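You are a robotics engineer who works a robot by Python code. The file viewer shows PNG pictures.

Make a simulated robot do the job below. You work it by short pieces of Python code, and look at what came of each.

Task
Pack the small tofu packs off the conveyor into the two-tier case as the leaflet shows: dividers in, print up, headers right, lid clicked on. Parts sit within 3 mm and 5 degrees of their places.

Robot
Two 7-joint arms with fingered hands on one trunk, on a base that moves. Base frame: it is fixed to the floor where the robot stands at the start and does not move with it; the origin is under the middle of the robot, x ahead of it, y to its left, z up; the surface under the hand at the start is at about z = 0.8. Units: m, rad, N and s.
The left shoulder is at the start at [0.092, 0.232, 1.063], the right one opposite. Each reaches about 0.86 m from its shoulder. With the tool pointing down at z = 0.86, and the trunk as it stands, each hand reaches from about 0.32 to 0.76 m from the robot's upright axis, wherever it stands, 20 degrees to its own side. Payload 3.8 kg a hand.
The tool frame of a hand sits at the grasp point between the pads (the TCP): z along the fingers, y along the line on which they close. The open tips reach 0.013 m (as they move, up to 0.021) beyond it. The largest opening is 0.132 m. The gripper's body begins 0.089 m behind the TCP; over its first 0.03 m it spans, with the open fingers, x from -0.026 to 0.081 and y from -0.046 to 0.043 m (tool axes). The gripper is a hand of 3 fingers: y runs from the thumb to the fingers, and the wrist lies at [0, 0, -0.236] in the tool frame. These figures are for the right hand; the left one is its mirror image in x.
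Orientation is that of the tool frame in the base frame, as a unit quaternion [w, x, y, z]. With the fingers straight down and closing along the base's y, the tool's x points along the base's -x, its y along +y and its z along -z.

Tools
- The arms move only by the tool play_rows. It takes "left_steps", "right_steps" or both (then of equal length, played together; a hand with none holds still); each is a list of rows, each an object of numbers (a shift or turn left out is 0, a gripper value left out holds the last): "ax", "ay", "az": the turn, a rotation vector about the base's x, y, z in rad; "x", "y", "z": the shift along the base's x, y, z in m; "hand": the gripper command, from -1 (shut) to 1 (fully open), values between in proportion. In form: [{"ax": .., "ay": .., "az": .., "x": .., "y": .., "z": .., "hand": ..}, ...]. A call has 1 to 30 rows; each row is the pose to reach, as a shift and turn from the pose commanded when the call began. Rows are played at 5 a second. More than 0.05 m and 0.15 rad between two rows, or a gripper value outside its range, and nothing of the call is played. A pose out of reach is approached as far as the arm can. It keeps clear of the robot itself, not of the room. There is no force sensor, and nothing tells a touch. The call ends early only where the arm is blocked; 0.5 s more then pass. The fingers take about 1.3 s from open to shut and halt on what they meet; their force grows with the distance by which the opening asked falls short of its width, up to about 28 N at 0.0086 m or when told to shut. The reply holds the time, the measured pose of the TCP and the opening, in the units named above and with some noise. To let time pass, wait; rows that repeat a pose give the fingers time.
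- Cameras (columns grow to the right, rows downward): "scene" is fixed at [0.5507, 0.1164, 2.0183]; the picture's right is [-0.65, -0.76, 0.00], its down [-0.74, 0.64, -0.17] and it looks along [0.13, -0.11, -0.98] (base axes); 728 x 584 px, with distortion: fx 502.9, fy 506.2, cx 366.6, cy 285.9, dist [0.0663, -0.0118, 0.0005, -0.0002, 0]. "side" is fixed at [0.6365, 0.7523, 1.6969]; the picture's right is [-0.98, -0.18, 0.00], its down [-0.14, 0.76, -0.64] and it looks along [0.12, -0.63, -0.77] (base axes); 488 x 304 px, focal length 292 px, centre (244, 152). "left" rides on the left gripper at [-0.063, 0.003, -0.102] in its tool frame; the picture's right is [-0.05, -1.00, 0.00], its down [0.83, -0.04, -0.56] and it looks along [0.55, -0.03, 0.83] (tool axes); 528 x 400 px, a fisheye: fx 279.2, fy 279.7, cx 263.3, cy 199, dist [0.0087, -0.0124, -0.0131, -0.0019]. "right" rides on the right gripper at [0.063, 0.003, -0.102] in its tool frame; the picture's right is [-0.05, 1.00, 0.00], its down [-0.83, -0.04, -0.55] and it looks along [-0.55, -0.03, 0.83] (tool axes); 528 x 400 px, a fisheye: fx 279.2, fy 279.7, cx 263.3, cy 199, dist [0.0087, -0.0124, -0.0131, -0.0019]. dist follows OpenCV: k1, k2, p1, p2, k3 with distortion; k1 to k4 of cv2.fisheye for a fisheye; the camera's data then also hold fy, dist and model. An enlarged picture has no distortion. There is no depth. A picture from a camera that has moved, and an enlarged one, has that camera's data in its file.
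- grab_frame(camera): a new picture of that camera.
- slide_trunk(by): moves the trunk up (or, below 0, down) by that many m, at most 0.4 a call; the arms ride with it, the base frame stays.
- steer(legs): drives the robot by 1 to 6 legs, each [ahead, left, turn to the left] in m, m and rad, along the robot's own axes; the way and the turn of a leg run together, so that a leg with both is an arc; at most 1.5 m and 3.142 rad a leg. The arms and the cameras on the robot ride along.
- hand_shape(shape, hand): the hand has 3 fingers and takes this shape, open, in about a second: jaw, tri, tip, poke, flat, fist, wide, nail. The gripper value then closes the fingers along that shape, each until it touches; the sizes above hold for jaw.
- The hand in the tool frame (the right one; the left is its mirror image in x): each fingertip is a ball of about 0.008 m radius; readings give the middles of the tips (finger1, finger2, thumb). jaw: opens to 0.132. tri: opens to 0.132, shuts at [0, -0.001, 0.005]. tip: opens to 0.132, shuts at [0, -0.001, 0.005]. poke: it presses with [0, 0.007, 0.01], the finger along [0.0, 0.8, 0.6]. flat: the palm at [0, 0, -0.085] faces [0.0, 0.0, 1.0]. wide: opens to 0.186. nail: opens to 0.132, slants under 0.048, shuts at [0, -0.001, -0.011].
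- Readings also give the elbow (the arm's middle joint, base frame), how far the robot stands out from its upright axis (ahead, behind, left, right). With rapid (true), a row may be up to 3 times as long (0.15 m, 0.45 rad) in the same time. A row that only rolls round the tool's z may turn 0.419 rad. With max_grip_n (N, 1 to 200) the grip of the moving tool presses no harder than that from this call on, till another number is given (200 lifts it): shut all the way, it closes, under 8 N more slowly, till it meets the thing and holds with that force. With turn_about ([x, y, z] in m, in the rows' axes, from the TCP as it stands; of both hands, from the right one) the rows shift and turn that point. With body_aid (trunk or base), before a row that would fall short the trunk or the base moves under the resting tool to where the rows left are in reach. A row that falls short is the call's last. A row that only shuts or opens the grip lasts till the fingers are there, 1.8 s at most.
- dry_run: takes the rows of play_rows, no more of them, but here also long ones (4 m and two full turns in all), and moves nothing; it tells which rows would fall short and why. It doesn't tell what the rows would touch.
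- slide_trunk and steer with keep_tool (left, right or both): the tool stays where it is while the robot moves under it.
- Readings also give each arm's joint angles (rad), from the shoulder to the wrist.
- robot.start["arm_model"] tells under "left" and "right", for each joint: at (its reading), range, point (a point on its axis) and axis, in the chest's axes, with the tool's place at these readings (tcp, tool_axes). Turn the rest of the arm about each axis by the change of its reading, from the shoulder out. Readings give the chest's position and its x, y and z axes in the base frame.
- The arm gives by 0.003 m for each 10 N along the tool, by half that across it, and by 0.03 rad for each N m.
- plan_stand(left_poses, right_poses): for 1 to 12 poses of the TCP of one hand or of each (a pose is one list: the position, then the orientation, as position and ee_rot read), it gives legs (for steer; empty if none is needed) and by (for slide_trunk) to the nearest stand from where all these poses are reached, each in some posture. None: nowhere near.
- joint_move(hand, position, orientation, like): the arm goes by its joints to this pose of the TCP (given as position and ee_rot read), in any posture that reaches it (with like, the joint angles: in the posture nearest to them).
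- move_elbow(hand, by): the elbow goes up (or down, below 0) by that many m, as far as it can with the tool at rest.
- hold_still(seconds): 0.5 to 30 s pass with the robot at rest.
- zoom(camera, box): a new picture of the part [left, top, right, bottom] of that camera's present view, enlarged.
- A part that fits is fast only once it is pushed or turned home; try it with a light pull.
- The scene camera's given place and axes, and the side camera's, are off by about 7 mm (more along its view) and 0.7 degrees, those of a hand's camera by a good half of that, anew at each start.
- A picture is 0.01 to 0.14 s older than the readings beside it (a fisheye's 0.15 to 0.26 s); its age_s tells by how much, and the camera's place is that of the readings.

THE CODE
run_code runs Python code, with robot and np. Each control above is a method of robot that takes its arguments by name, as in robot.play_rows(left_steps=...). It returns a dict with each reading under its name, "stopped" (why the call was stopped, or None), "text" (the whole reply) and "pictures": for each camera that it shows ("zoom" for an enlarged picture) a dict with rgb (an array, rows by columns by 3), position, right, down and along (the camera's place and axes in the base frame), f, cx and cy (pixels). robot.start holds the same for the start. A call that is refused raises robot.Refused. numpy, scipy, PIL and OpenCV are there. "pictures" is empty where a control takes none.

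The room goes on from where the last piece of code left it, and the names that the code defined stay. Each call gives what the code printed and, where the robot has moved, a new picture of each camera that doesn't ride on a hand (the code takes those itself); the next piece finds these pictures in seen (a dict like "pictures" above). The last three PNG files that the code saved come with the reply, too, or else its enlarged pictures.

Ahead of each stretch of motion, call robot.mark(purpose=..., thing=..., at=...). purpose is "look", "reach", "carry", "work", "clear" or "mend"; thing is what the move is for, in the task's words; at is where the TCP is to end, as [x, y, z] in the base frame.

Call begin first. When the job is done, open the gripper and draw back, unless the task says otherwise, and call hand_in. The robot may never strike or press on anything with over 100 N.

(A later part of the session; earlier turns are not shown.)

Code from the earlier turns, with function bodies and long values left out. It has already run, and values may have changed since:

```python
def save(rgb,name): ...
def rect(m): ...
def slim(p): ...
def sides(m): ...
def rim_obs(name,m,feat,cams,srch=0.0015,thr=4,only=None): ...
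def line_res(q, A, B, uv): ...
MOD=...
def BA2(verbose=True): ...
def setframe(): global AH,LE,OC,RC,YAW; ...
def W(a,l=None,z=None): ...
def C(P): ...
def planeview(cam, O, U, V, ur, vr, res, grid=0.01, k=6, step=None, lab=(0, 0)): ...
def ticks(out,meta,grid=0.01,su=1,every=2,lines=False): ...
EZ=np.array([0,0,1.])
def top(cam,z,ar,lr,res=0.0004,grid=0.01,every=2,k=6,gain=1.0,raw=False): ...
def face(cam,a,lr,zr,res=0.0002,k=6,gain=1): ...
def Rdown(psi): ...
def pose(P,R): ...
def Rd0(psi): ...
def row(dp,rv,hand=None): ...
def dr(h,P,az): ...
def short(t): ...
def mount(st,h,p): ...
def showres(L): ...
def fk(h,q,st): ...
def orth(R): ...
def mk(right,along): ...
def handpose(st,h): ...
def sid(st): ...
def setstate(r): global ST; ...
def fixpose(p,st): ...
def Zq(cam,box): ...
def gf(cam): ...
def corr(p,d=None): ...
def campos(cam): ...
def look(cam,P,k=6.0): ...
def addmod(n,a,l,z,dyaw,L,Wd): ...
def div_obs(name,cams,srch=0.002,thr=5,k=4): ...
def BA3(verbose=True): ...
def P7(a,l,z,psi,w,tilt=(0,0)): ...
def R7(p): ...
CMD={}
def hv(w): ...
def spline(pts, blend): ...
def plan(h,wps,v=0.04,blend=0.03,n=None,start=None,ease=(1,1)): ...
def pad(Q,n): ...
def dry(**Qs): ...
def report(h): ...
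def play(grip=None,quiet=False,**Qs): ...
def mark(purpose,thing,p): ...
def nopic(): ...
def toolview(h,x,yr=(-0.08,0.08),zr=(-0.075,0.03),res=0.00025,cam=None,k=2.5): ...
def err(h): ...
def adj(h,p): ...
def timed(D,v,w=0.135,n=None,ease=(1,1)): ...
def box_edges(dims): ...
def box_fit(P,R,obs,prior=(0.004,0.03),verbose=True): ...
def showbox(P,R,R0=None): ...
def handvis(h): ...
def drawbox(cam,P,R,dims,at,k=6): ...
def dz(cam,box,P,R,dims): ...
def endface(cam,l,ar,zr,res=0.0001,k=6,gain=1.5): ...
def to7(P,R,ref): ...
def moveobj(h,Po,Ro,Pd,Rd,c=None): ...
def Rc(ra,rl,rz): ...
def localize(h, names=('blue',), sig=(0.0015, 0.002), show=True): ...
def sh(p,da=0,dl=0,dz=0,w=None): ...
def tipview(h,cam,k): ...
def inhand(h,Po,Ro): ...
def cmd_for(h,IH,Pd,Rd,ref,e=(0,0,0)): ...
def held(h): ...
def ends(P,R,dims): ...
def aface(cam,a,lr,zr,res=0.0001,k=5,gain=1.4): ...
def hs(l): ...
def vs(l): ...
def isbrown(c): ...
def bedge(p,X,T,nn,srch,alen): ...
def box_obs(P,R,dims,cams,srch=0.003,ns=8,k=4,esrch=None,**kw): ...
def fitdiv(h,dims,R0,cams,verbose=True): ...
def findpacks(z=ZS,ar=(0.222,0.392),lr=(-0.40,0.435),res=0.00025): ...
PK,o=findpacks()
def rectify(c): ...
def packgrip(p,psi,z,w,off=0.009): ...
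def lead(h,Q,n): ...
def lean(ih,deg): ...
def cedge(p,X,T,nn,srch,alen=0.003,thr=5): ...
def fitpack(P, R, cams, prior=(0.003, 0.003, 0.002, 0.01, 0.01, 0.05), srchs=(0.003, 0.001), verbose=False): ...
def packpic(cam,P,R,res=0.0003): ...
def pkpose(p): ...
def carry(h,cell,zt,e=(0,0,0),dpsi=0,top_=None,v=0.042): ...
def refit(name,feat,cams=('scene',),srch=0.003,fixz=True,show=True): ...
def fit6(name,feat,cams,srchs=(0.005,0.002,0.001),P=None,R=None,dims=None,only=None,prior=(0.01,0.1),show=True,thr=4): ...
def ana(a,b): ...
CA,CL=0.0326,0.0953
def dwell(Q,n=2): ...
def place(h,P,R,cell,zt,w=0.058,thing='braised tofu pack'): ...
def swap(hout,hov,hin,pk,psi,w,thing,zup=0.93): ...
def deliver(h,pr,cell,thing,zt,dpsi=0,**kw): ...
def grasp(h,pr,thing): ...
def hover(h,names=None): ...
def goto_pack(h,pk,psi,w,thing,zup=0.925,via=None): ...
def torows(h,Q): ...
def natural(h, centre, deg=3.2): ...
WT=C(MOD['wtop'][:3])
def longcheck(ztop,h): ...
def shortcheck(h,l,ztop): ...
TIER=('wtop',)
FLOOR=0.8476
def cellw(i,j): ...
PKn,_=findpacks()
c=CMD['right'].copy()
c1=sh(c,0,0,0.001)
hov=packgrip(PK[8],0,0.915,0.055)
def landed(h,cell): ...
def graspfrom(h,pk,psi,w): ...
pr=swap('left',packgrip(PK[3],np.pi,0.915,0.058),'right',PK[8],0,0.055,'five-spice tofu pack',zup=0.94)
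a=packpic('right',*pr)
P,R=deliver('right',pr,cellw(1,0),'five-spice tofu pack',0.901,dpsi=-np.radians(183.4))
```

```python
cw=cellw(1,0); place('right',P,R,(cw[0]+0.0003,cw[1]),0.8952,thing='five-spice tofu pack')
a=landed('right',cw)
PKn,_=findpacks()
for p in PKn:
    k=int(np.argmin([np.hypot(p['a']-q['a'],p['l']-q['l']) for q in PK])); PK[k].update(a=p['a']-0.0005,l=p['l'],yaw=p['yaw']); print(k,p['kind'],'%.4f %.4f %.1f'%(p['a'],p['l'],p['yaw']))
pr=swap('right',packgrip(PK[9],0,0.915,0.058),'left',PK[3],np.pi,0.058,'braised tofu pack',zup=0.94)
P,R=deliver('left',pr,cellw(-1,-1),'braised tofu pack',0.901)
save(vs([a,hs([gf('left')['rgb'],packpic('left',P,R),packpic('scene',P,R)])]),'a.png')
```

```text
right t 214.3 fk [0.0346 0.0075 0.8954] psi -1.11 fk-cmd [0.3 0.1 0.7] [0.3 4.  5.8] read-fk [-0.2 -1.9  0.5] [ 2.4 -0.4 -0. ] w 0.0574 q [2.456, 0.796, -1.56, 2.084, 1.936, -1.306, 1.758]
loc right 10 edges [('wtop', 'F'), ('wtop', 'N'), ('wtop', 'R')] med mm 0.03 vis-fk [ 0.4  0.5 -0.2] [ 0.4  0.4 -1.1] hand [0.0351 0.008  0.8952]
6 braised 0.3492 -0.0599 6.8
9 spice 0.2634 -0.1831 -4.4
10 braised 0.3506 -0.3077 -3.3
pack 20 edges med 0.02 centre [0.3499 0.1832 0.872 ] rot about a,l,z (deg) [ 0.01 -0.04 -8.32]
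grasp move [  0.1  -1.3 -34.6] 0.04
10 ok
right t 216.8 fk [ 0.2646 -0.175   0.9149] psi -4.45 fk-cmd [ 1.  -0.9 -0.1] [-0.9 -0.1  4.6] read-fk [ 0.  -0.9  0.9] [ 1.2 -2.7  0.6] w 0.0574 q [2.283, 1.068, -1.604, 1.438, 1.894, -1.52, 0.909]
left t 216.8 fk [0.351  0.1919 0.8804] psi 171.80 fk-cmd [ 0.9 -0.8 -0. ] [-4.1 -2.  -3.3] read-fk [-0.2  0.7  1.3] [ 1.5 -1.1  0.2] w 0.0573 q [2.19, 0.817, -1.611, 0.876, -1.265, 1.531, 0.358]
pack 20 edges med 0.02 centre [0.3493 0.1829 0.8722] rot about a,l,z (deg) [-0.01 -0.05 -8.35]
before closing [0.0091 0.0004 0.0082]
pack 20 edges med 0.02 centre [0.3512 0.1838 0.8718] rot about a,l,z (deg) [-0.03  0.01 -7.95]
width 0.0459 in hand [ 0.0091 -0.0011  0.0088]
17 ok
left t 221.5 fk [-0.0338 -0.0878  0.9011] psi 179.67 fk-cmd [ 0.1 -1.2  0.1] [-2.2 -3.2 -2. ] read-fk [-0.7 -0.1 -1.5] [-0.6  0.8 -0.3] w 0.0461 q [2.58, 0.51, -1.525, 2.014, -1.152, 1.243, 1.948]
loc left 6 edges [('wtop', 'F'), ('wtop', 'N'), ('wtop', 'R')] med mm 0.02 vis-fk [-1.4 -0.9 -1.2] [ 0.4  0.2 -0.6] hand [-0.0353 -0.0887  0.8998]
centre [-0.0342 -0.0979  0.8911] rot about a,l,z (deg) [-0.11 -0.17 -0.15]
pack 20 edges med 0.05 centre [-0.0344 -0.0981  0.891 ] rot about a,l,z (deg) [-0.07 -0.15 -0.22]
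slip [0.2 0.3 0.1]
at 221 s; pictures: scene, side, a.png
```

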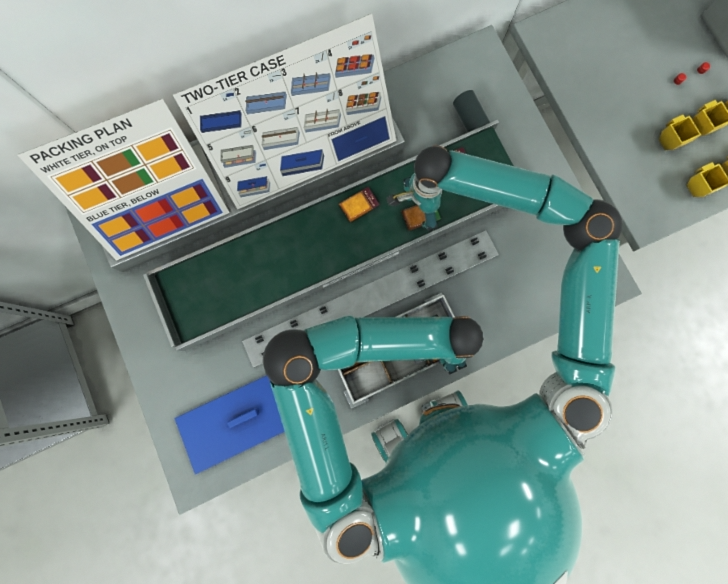

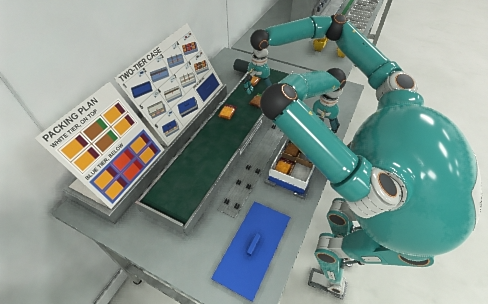

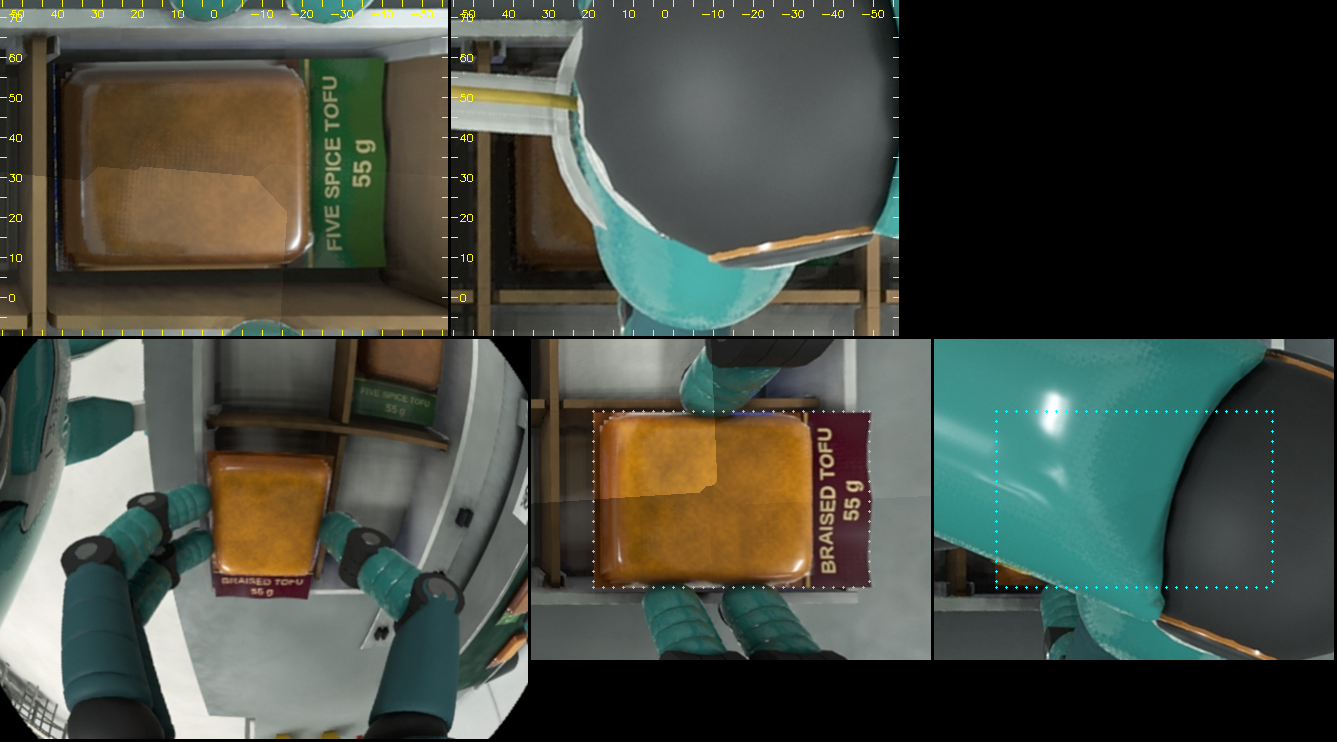

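```python
zc=C(P)[2]
save(hs([top('scene',zc,(-0.075,-0.045),(-0.075,-0.04),0.0001,0.005,1,gain=1.5),top('left',0.8742,(-0.075,0.075),(-0.065,-0.03),0.0003,0.005,2,k=3,gain=1.3),top('left',0.8811,(-0.075,0.075),(-0.16,-0.125),0.0003,0.005,2,k=3,gain=1.0),top('scene',0.8742,(-0.075,-0.045),(-0.075,-0.04),0.0001,0.005,1,gain=1.5)]),'a.png')
```

```text
at 221 s; pictures: a.png
```

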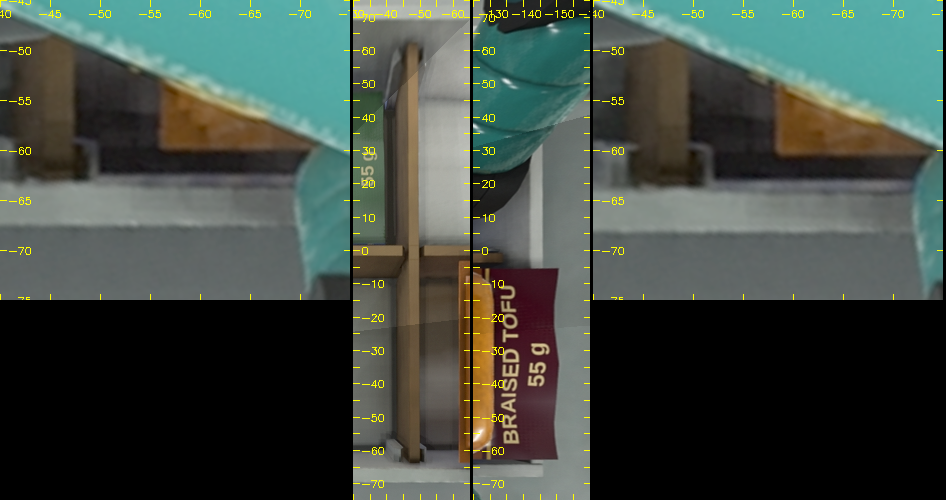

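```python
P=W(-0.034,-0.0975,zc); cw=cellw(-1,-1); place('left',P,R,(cw[0]-0.0002,cw[1]),0.8952)
a=landed('left',cw)
save(a,'a.png')
addmod('lid',0.0075,0.3865,0.809,0,0.2906,0.1353)
b=top('scene',0.81,(-0.08,0.10),(0.22,0.56),0.0003,0.005,4); c=top('side',0.81,(-0.08,0.10),(0.22,0.56),0.0003,0.005,4); save(vs([b,c]),'b.png')
```

```text
left t 222.8 fk [-0.0332 -0.086   0.8979] psi 179.89 fk-cmd [-0.1 -1.2  1.6] [-2.6 -2.8  2. ] read-fk [-0.4  0.1 -0.3] [ 1.3 -0.7  2. ] w 0.0567 q [2.576, 0.513, -1.532, 2.021, -1.159, 1.236, 1.957]
loc left 9 edges [('wtop', 'F'), ('wtop', 'N'), ('wtop', 'R')] med mm 0.03 vis-fk [-0.7 -0.6 -2.3] [ 0.4 -0.1 -0.9] hand [-0.0338 -0.0866  0.8956]
at 223 s; pictures: scene, side, a.png, b.png
```

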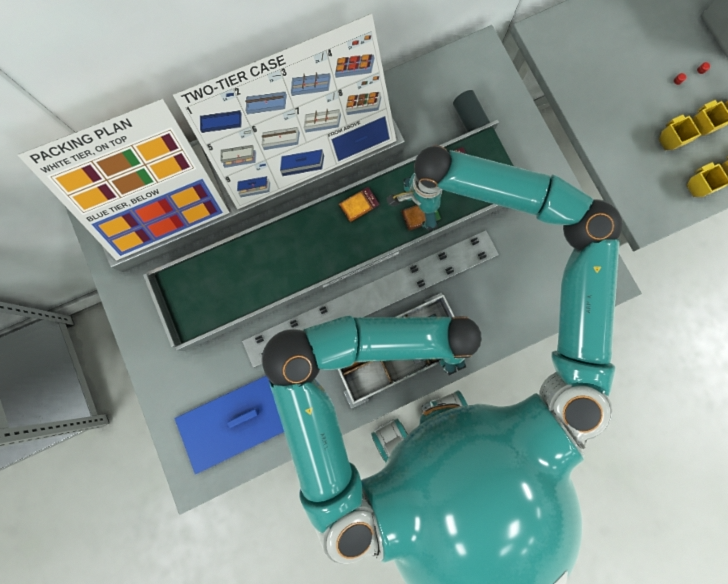

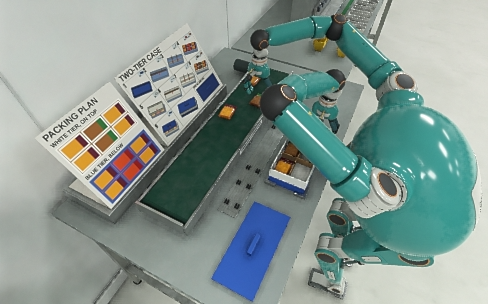

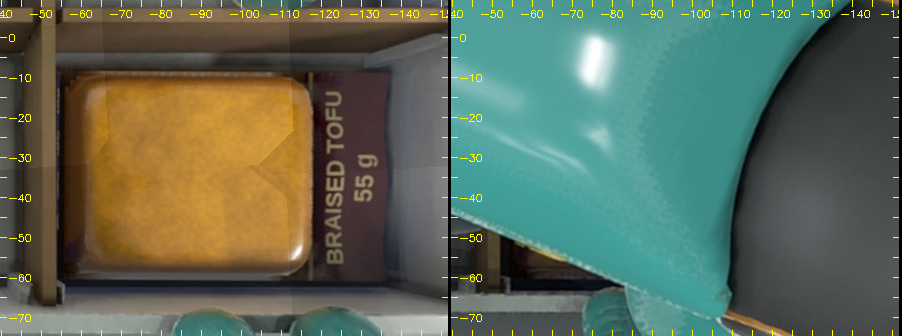

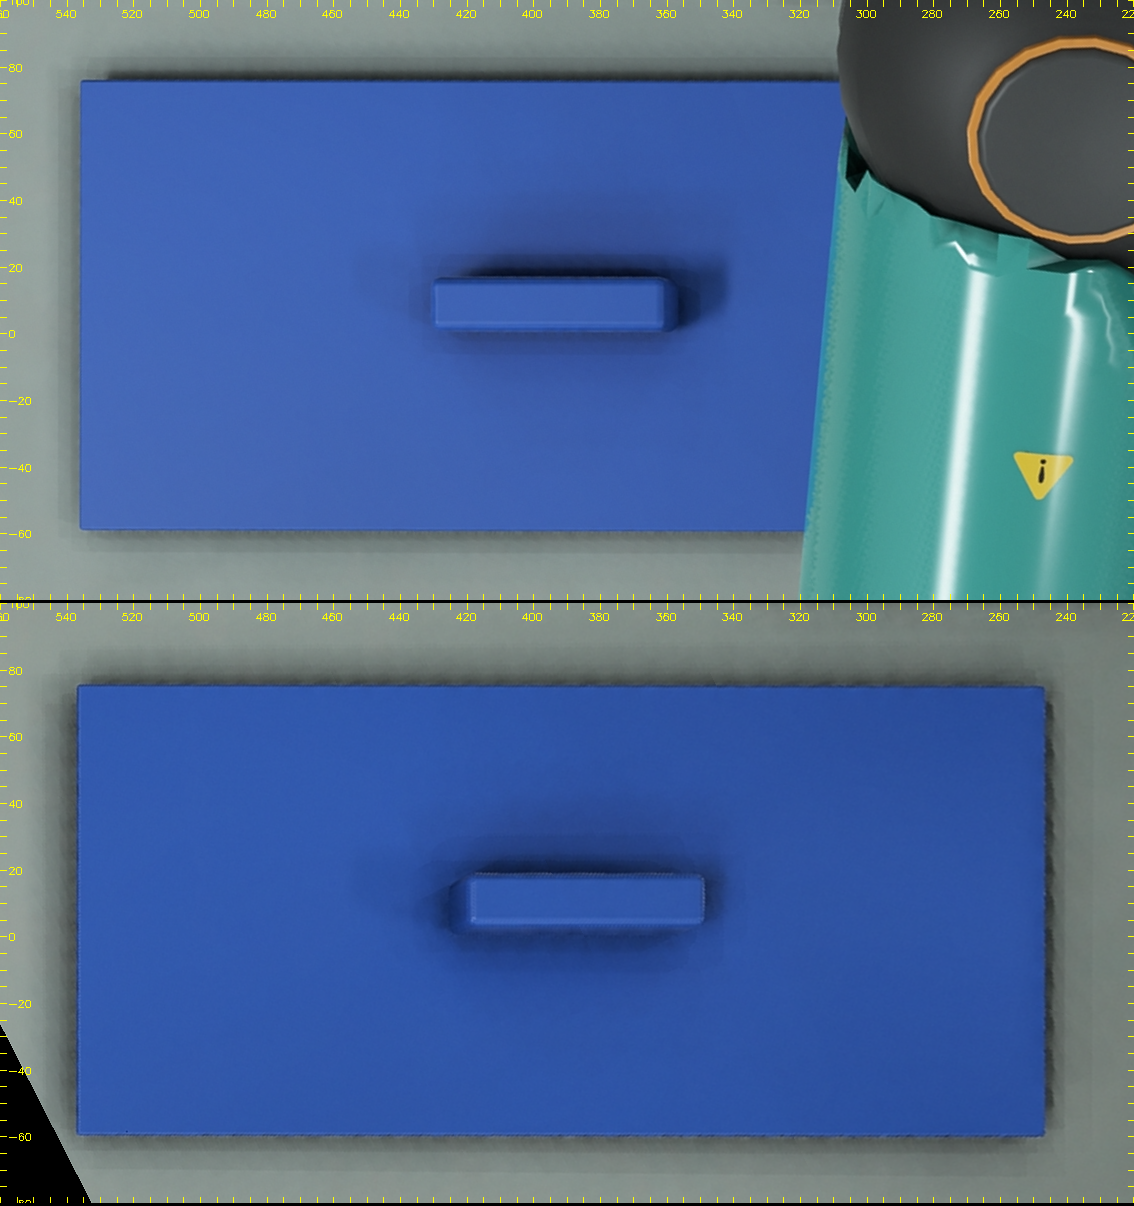

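```python
addmod('lid',0.008,0.391,0.809,0,0.2906,0.1353); refit('lid','blue',('scene','side'),fixz=False)
m=C(MOD['lid'][:3]); dy=MOD['lid'][3]-YAW
g,pr=graspfrom('right',PK[9],0,0.058)
c=CMD['left'].copy(); hovL=P7(m[0],m[1],0.885,np.pi+dy,0.032)
QL=plan('left',[sh(c,dz=0.05),P7(0.075,0.21,0.945,np.pi,0.032),sh(hovL,dz=0.03),hovL],v=0.044,blend=[0.02,0.1,0.025],ease=(1,1))
QR=dwell(lead('right',plan('right',[g],v=0.016,ease=(1,2)),len(QL)-1),1)
d=dry(left=QL,right=QR); print(len(QL),d); assert d=='ok'
mark('reach','five-spice tofu pack',g); play(left=QL,right=QR)
P,R=fitpack(*pr,['right']); ih=inhand('right',P,R)[0]; print('before closing',ih); assert abs(ih[1])<0.003
a=top('scene',FLOOR+0.009,(-0.072,0.072),(-0.15,0.15),0.00025,0.005,2,gain=1.2)
P,R=deliver('right',(P,R),cellw(-1,0),'five-spice tofu pack',0.901)
save(vs([a,hs([gf('right')['rgb'][:,100:430],packpic('right',P,R),packpic('scene',P,R)])]),'a.png')
```

```text
lid 25 [('scene', 'F'), ('scene', 'L'), ('scene', 'N'), ('side', 'F'), ('side', 'R')] [0.0082 0.3913 0.8087] yaw -0.14 med 0.13
pack 20 edges med 0.01 centre [ 0.2612 -0.1828  0.8721] rot about a,l,z (deg) [-0.09 -0.01 -4.49]
grasp move [ -2.2   0.1 -36.8] -0.3
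14 ok
left t 226.0 fk [0.0076 0.3925 0.8862] psi 179.86 fk-cmd [-0.6  1.2  1.2] [-0.9 -0.2  2.5] read-fk [0.5 0.  0. ] [-0.3 -1.4 -2.7] w 0.0331 q [2.255, 2.149, -1.663, 2.347, -1.33, 1.517, 0.646]
right t 226.0 fk [ 0.2614 -0.1726  0.8795] psi -4.75 fk-cmd [0.  1.5 1.4] [ 0.8 -2.8  2. ] read-fk [ 1.  -2.  -0.5] [-3.  -3.1 -3.2] w 0.0574 q [2.236, 1.066, -1.632, 1.48, 1.864, -1.442, 0.941]
pack 20 edges med 0.03 centre [ 0.26   -0.1817  0.8716] rot about a,l,z (deg) [-0.12 -0.03 -4.41]
before closing [-0.0092 -0.0006  0.0079]
pack 20 edges med 0.03 centre [ 0.2606 -0.1819  0.8718] rot about a,l,z (deg) [-0.18 -0.02 -4.45]
width 0.0459 in hand [-0.0092 -0.0004  0.0078]
14 ok
right t 230.2 fk [-0.0322  0.0087  0.9003] psi -0.17 fk-cmd [ 0.2 -0.1 -0.7] [-2.1  2.2 -2.8] read-fk [-1.7  0.8  1.2] [ 0.8  0.4 -0.6] w 0.046 q [2.543, 0.756, -1.52, 2.251, 1.972, -1.257, 1.965]
loc right 11 edges [('wtop', 'F'), ('wtop', 'N'), ('wtop', 'R')] med mm 0.03 vis-fk [-0.3  0.6  0.1] [0.8 0.4 0.7] hand [-0.0325  0.0092  0.9004]
centre [-0.033   0.      0.8926] rot about a,l,z (deg) [-0.08  0.15 -0.12]
pack 20 edges med 0.03 centre [-0.0332  0.0004  0.8926] rot about a,l,z (deg) [-0.04  0.15 -0.02]
slip [ 0.4 -0.2  0. ]
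at 230 s; pictures: scene, side, a.png
```

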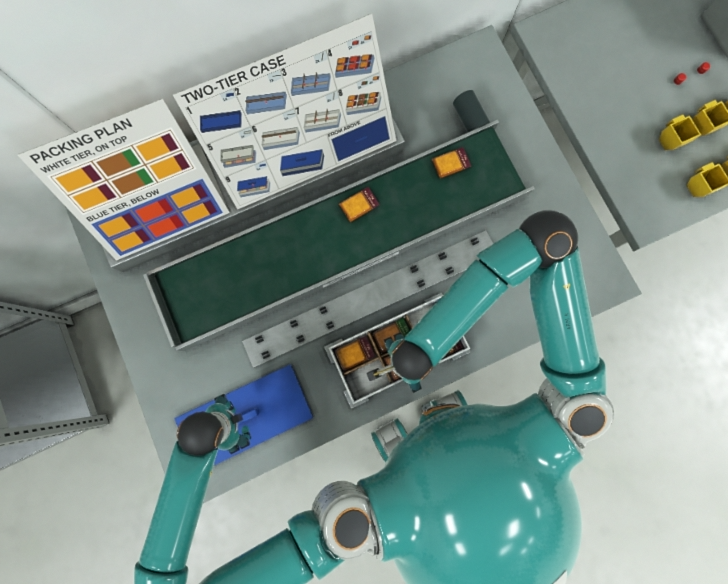

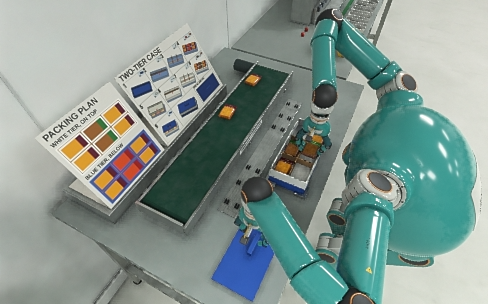

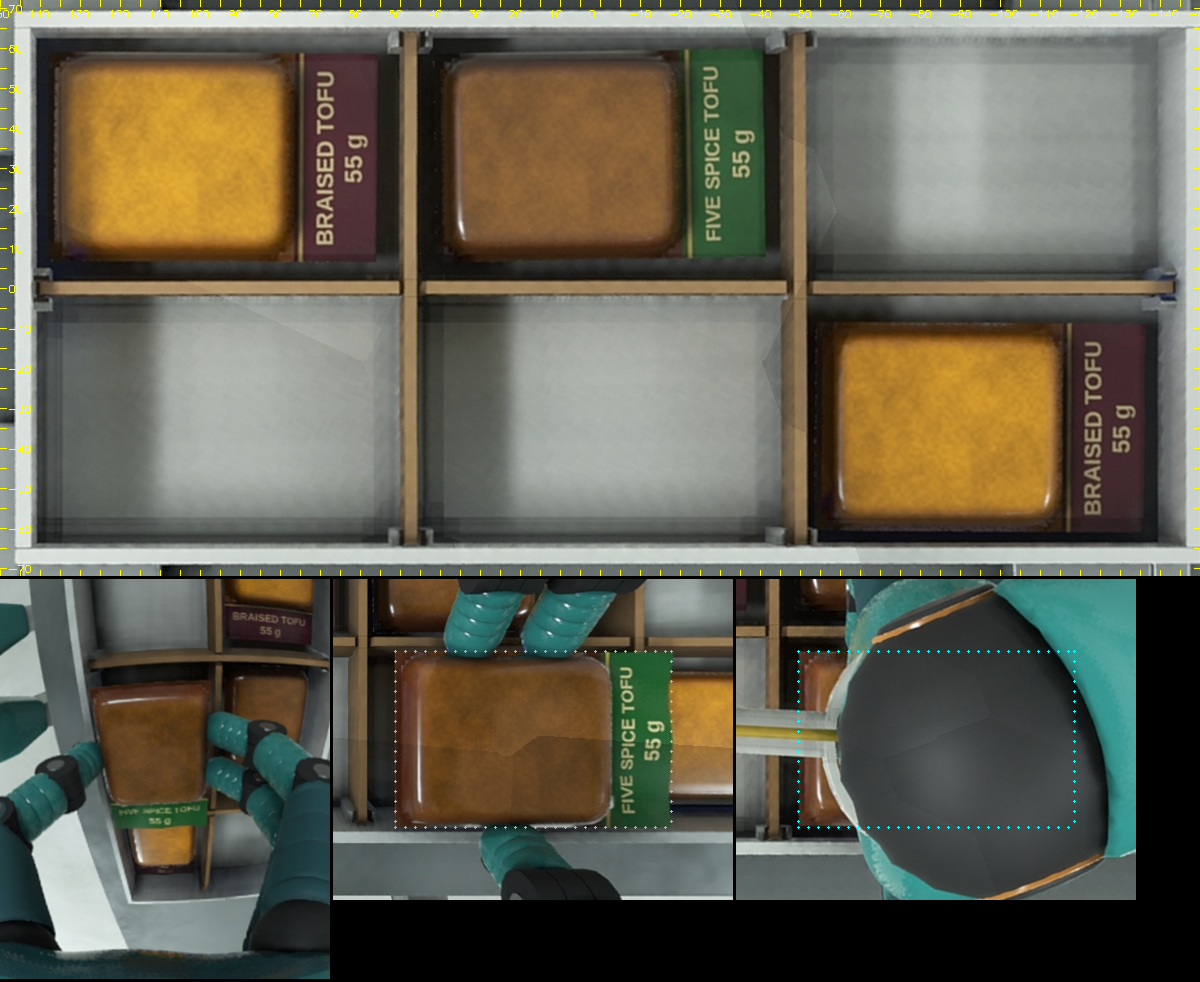

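```python
cw=cellw(-1,0)
print(C(P), cw)
place('right',P,R,cw,0.8952,thing='five-spice tofu pack')
print(landed('right',cw))
```

```text
[-0.0331  0.0002  0.8926] (np.float64(-0.032861295594853616), np.float64(-0.0004292137520301956))
right t 231.7 fk [-0.0318  0.0083  0.8956] psi -0.16 fk-cmd [ 0.4  0.2 -0.2] [-0.7  3.3 -3.2] read-fk [-0.5 -0.2  0.3] [-0.7 -0.7  2.2] w 0.0569 q [2.534, 0.754, -1.527, 2.255, 1.958, -1.25, 1.969]
loc right 11 edges [('wtop', 'F'), ('wtop', 'N'), ('wtop', 'R')] med mm 0.03 vis-fk [0.5 0.2 0.2] [0.5 0.1 0.7] hand [-0.0314  0.0085  0.8958]
[[[ 42  40  33]
  [ 42  42  35]
  [255 255   0]
  ...
  [  0   0   0]
  [  0   0   0]
  [  0   0   0]]

 [[ 51  48  41]
  [ 49  48  41]
  [255 255   0]
  ...
  [  0   0   0]
  [  0   0   0]
  [  0   0   0]]

 [[ 52  48  42]
  [ 51  48  41]
  [255 255   0]
  ...
  [  0   0   0]
  [  0   0   0]
  [  0   0   0]]

 ...

 [[178 188 187]
  [178 188 187]
  [255 255   0]
  ...
  [  0   0   0]
  [  0   0   0]
  [  0   0   0]]

 [[178 189 187]
  [178 188 187]
  [255 255   0]
  ...
  [  0   0   0]
  [  0   0   0]
  [  0   0   0]]

 [[179 189 188]
  [179 189 187]
  [255 255   0]
  ...
  [  0   0   0]
  [  0   0   0]
  [  0   0   0]]]
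at 232 s; pictures: scene, side, 7607_zoom.png, 7608_zoom.png, 7609_zoom.png
```

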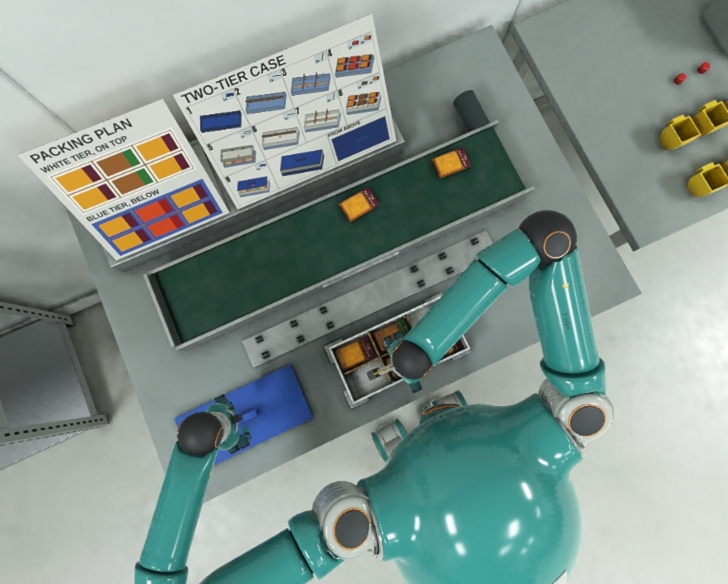

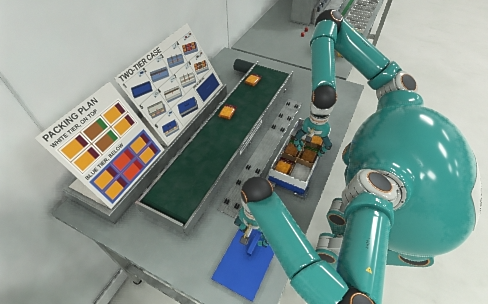

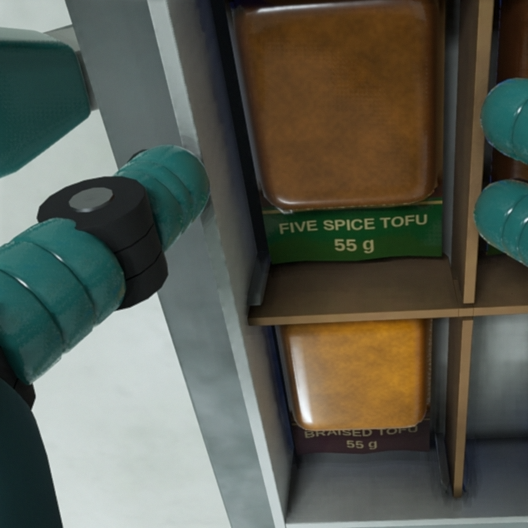

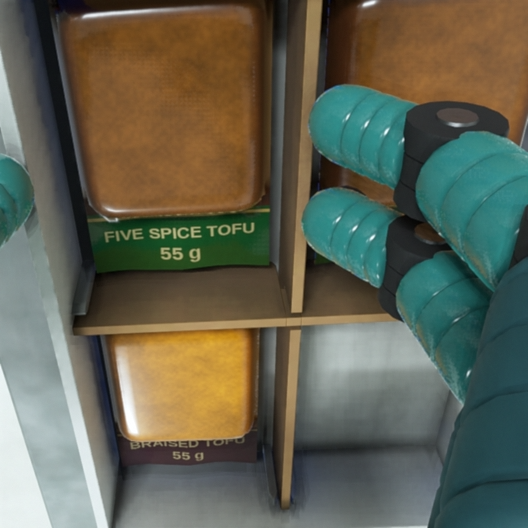

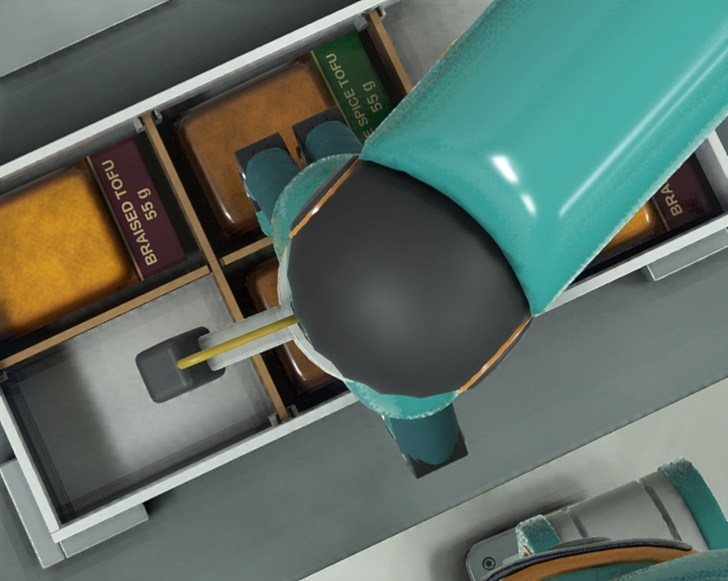

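```python
im=landed('right',cw)
nopic() if False else None
save(im,'l.png') if True else None
import inspect
```

```text
loc right 11 edges [('wtop', 'F'), ('wtop', 'N'), ('wtop', 'R')] med mm 0.02 vis-fk [0.5 0.1 0.2] [0.5 0.1 0.8] hand [-0.0314  0.0085  0.8958]
at 232 s; pictures: l.png
```

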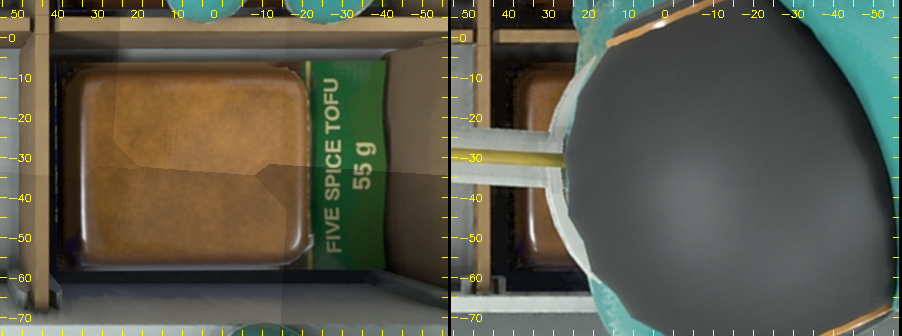

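```python
print(PK[10],PK[6], C(CMD['right'][:3]), CMD['right'])
pr=goto_pack('right',PK[10],0,0.060,'braised tofu pack',zup=0.94)
```

```text
{'kind': 'braised', 'a': np.float64(0.350142822265625), 'l': np.float64(-0.30772833251953124), 'yaw': np.float64(-3.292144775390625), 'size': (83.6, 53.5)} {'kind': 'braised', 'a': np.float64(0.34865679931640625), 'l': np.float64(-0.05994378662109375), 'yaw': np.float64(6.779568672180176), 'size': (83.5, 53.5)} [-0.0322  0.0081  0.8958] [ 0.5238  0.0387  0.8958 -0.2956  0.0017 -0.0045  0.058 ]
17 ok
right t 235.2 fk [ 0.3501 -0.2998  0.8807] psi -3.29 fk-cmd [-0.5 -0.1  1.5] [1.6 1.3 0.9] read-fk [-1.5 -0.2 -0.1] [-0.4  0.3  1.2] w 0.0586 q [2.152, 1.007, -1.625, 0.881, 1.874, -1.538, 0.382]
pack 20 edges med 0.03 centre [ 0.3494 -0.3073  0.8695] rot about a,l,z (deg) [-0.09 -0.07 -3.42]
before closing [-0.0076 -0.0003  0.0112]
at 235 s; pictures: scene, side, 7662_zoom.png, 7663_zoom.png, 7664_zoom.png
```

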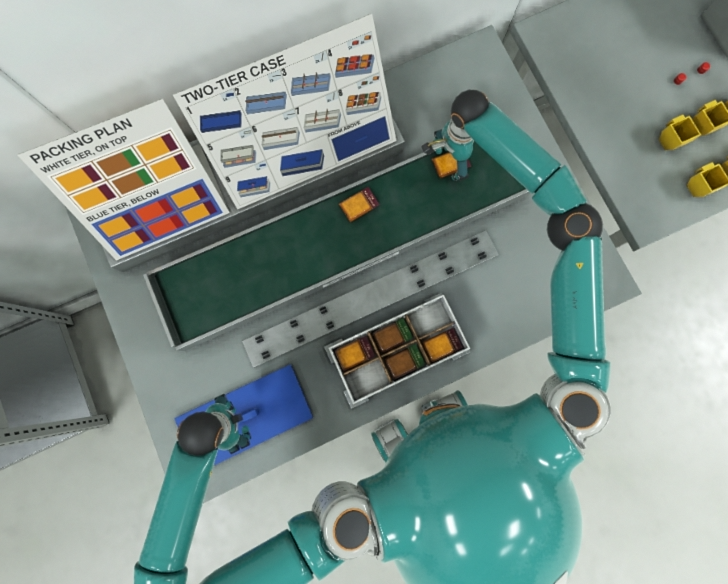

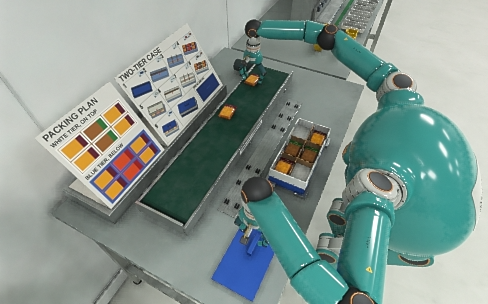

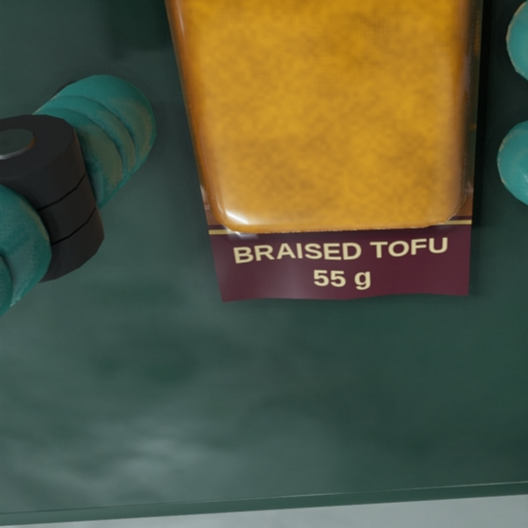

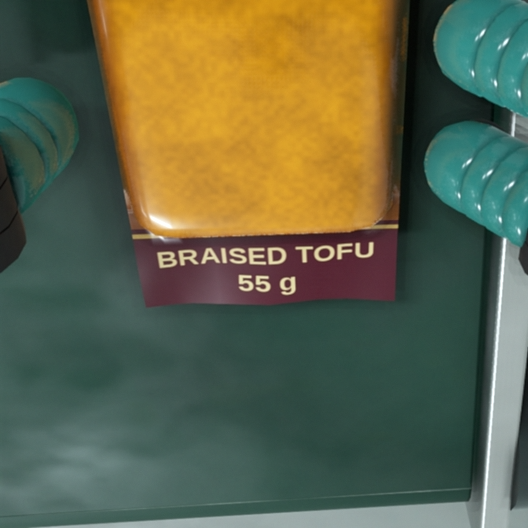

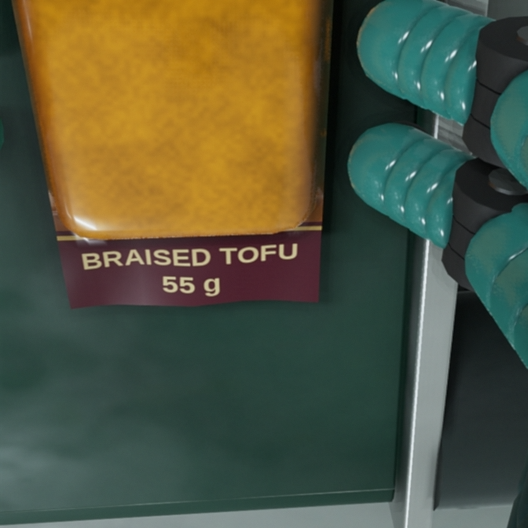

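```python
cw=cellw(1,-1)
P,R=deliver('right',pr,cw,'braised tofu pack',0.901)
print(C(P),cw)
```

```text
pack 20 edges med 0.01 centre [ 0.3484 -0.3087  0.8708] rot about a,l,z (deg) [-0.16 -0.06 -3.56]
width 0.0457 in hand [-0.0081 -0.0008  0.0057]
15 ok
right t 239.6 fk [ 0.0331 -0.0869  0.9019] psi 0.22 fk-cmd [-0.   0.8  0.9] [ 3.1  2.2 -4.8] read-fk [-1.   0.9 -0.6] [-0.8  1.5  0.2] w 0.0449 q [2.414, 1.114, -1.55, 2.29, 1.927, -1.349, 1.639]
loc right 6 edges [('wtop', 'F'), ('wtop', 'N'), ('wtop', 'R')] med mm 0.02 vis-fk [ 0.4 -0.5 -1.1] [-0.  -0.1  0.1] hand [ 0.0335 -0.0874  0.9009]
centre [ 0.0326 -0.0954  0.8951] rot about a,l,z (deg) [ 0.17  0.12 -0.27]
pack 20 edges med 0.03 centre [ 0.0328 -0.0952  0.8952] rot about a,l,z (deg) [ 0.14  0.13 -0.26]
slip [ 0.2  0.2 -0.1]
[ 0.0327 -0.0953  0.8952] (np.float64(0.03233870440514638), np.float64(-0.0957292137520302))
at 240 s; pictures: scene, side, 7708_zoom.png, 7709_zoom.png, 7710_zoom.png
```

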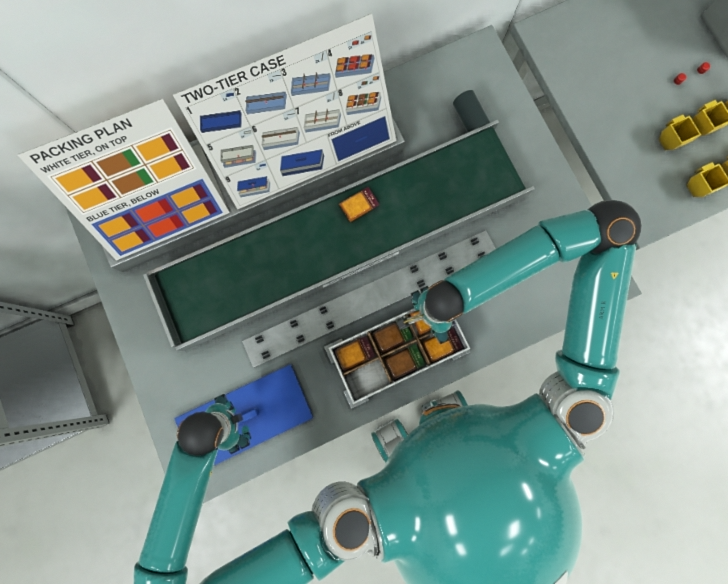

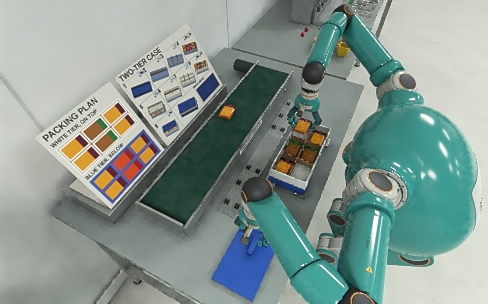

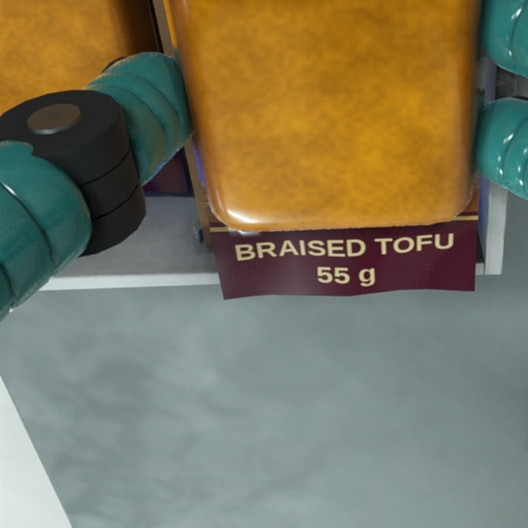

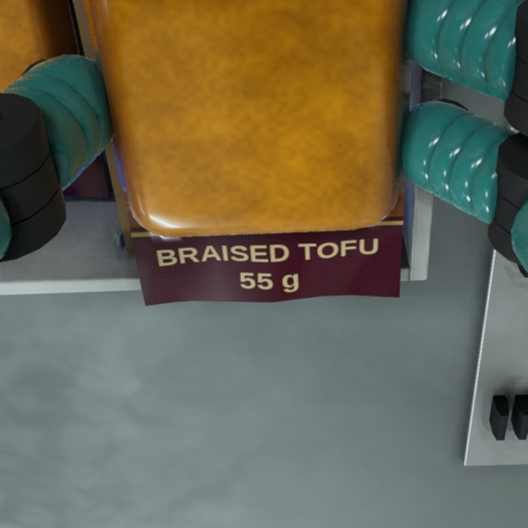

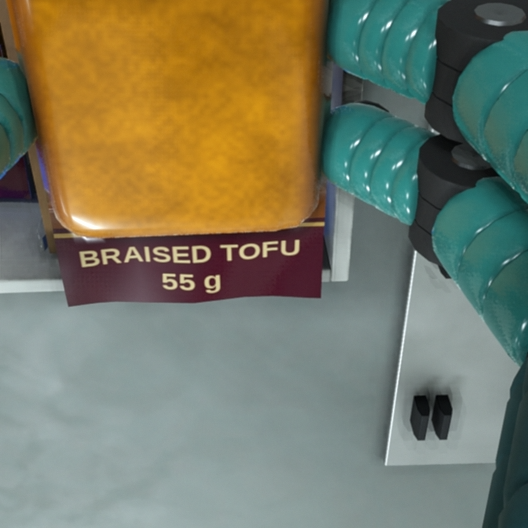

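```python
place('right',P,R,cw,0.8952)
save(landed('right',cw),'l.png')
```

```text
right t 241.1 fk [ 0.0329 -0.0879  0.8964] psi 0.47 fk-cmd [0.1 0.2 1.1] [ 3.2  2.5 -0.5] read-fk [-0.1  1.3 -0.4] [-0.9  1.2  1.4] w 0.0569 q [2.402, 1.114, -1.555, 2.297, 1.911, -1.342, 1.635]
loc right 7 edges [('wtop', 'F'), ('wtop', 'N'), ('wtop', 'R')] med mm 0.02 vis-fk [ 0.5 -0.4 -1. ] [0.  0.  0.2] hand [ 0.0334 -0.0883  0.8954]
at 241 s; pictures: scene, side, l.png
```

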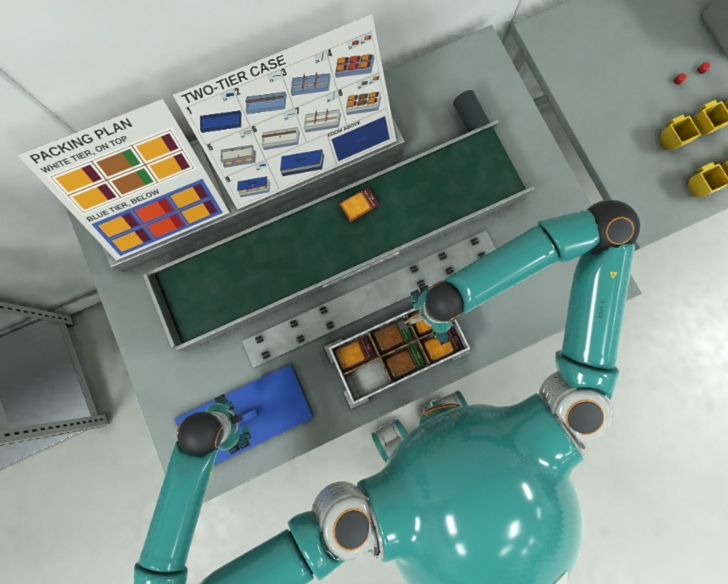

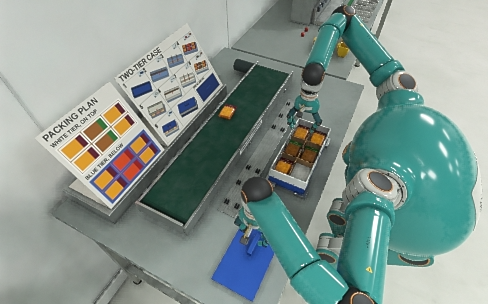

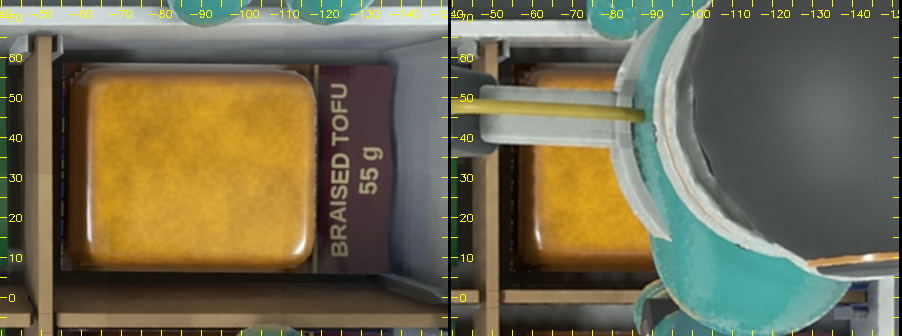

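```python
cw=cellw(-1,1)
g=packgrip(PK[6],0,0.8792,0.060,0.008)
t=P7(cw[0],cw[1]+0.008,0.8952,0,0.0)
Q=plan('right',[sh(CMD['right'],dz=0.04),sh(g,dz=0.04),g,sh(g,dz=0.05),sh(t,dz=0.04),t],v=0.06)
print(len(Q)); print(dry(right=Q))
```

```text
15
ok
at 241 s; pictures: scene, side
```

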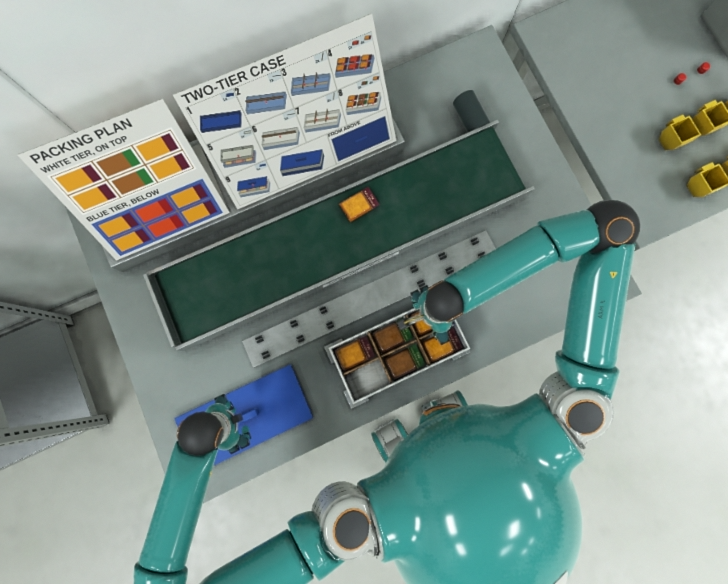

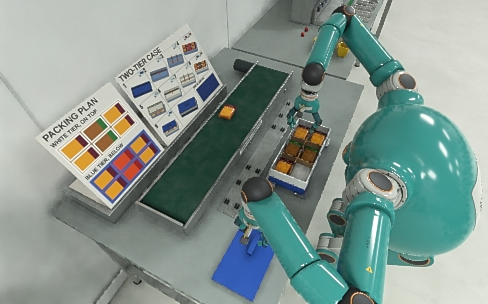

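```python
pr=goto_pack('right',PK[6],0,0.060,'braised tofu pack',zup=0.94)
```

```text
13 ok
right t 243.8 fk [ 0.346  -0.0502  0.8803] psi 6.78 fk-cmd [-1.7  1.8  1.1] [-2.  -0.1 -1.1] read-fk [-0.9 -2.2 -0.7] [-0.7 -0.5  0.1] w 0.0586 q [2.238, 0.489, -1.569, 0.642, 1.861, -1.578, 0.511]
pack 20 edges med 0.03 centre [ 0.3474 -0.0594  0.8698] rot about a,l,z (deg) [-0.08 -0.08  6.68]
before closing [-0.0092  0.0003  0.0105]
at 244 s; pictures: scene, side, 7758_zoom.png, 7759_zoom.png, 7760_zoom.png
```

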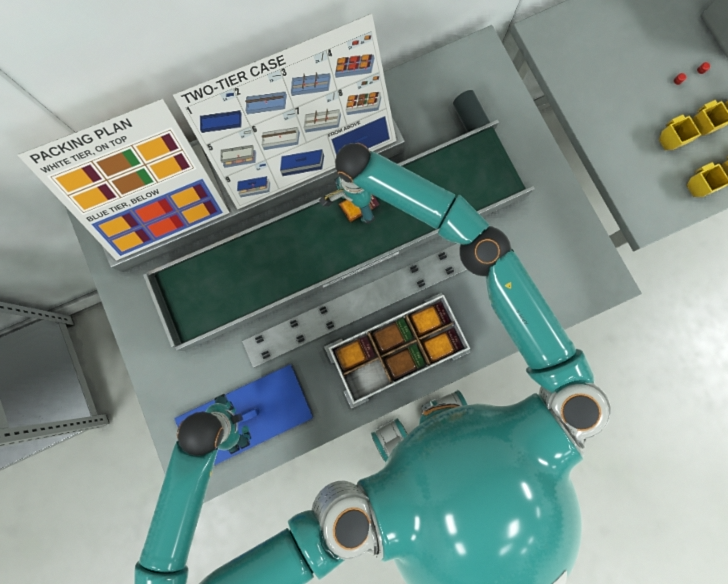

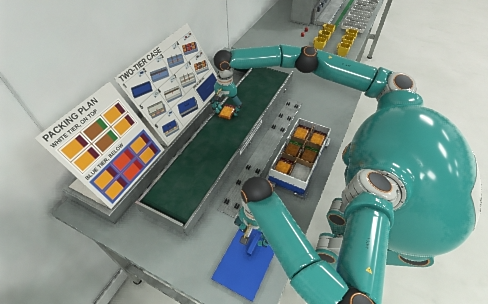

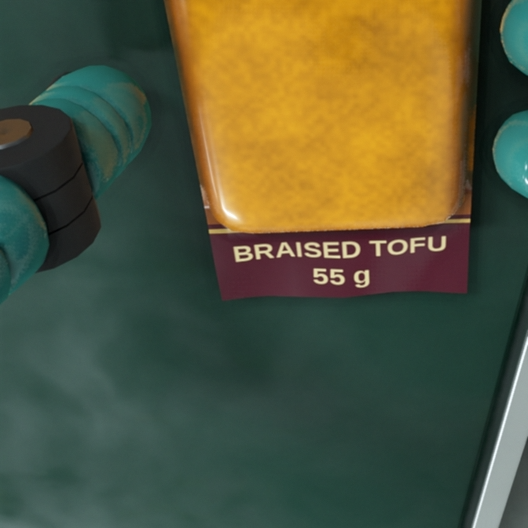

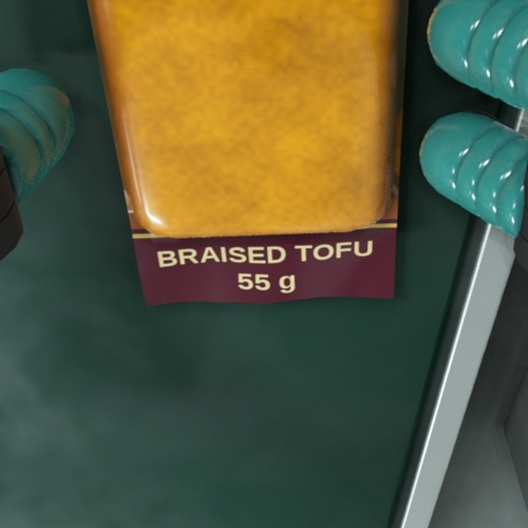

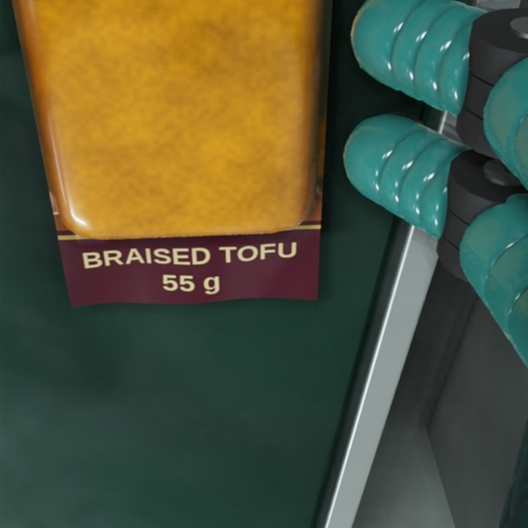

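```python
cw=cellw(-1,1)
P,R=deliver('right',pr,cw,'braised tofu pack',0.901)
print(C(P),cw)
```

```text
pack 20 edges med 0.02 centre [ 0.3467 -0.0599  0.8714] rot about a,l,z (deg) [-0.07 -0.11  6.55]
width 0.0464 in hand [-0.0091 -0.001   0.0064]
16 ok
right t 248.4 fk [-0.0324  0.1049  0.9024] psi -0.00 fk-cmd [-0.5  0.9  1.4] [ 3.1  0.7 -0.5] read-fk [-0.  -1.4 -0.8] [-1.3 -0.5 -0.3] w 0.0461 q [2.553, 0.466, -1.504, 1.946, 1.986, -1.276, 1.951]
loc right 11 edges [('wtop', 'F'), ('wtop', 'N'), ('wtop', 'R')] med mm 0.02 vis-fk [ 1.5  0.2 -0.7] [ 0.   0.6 -0.3] hand [-0.0309  0.1052  0.9016]
centre [-0.0318  0.096   0.8952] rot about a,l,z (deg) [ 0.18  0.07 -0.05]
pack 20 edges med 0.05 centre [-0.0314  0.0962  0.8955] rot about a,l,z (deg) [0.17 0.09 0.02]
slip [ 0.2  0.4 -0.3]
[-0.0316  0.0961  0.8954] (np.float64(-0.032861295594853616), np.float64(0.0948707862479698))
at 248 s; pictures: scene, side, 7818_zoom.png, 7819_zoom.png, 7820_zoom.png
```

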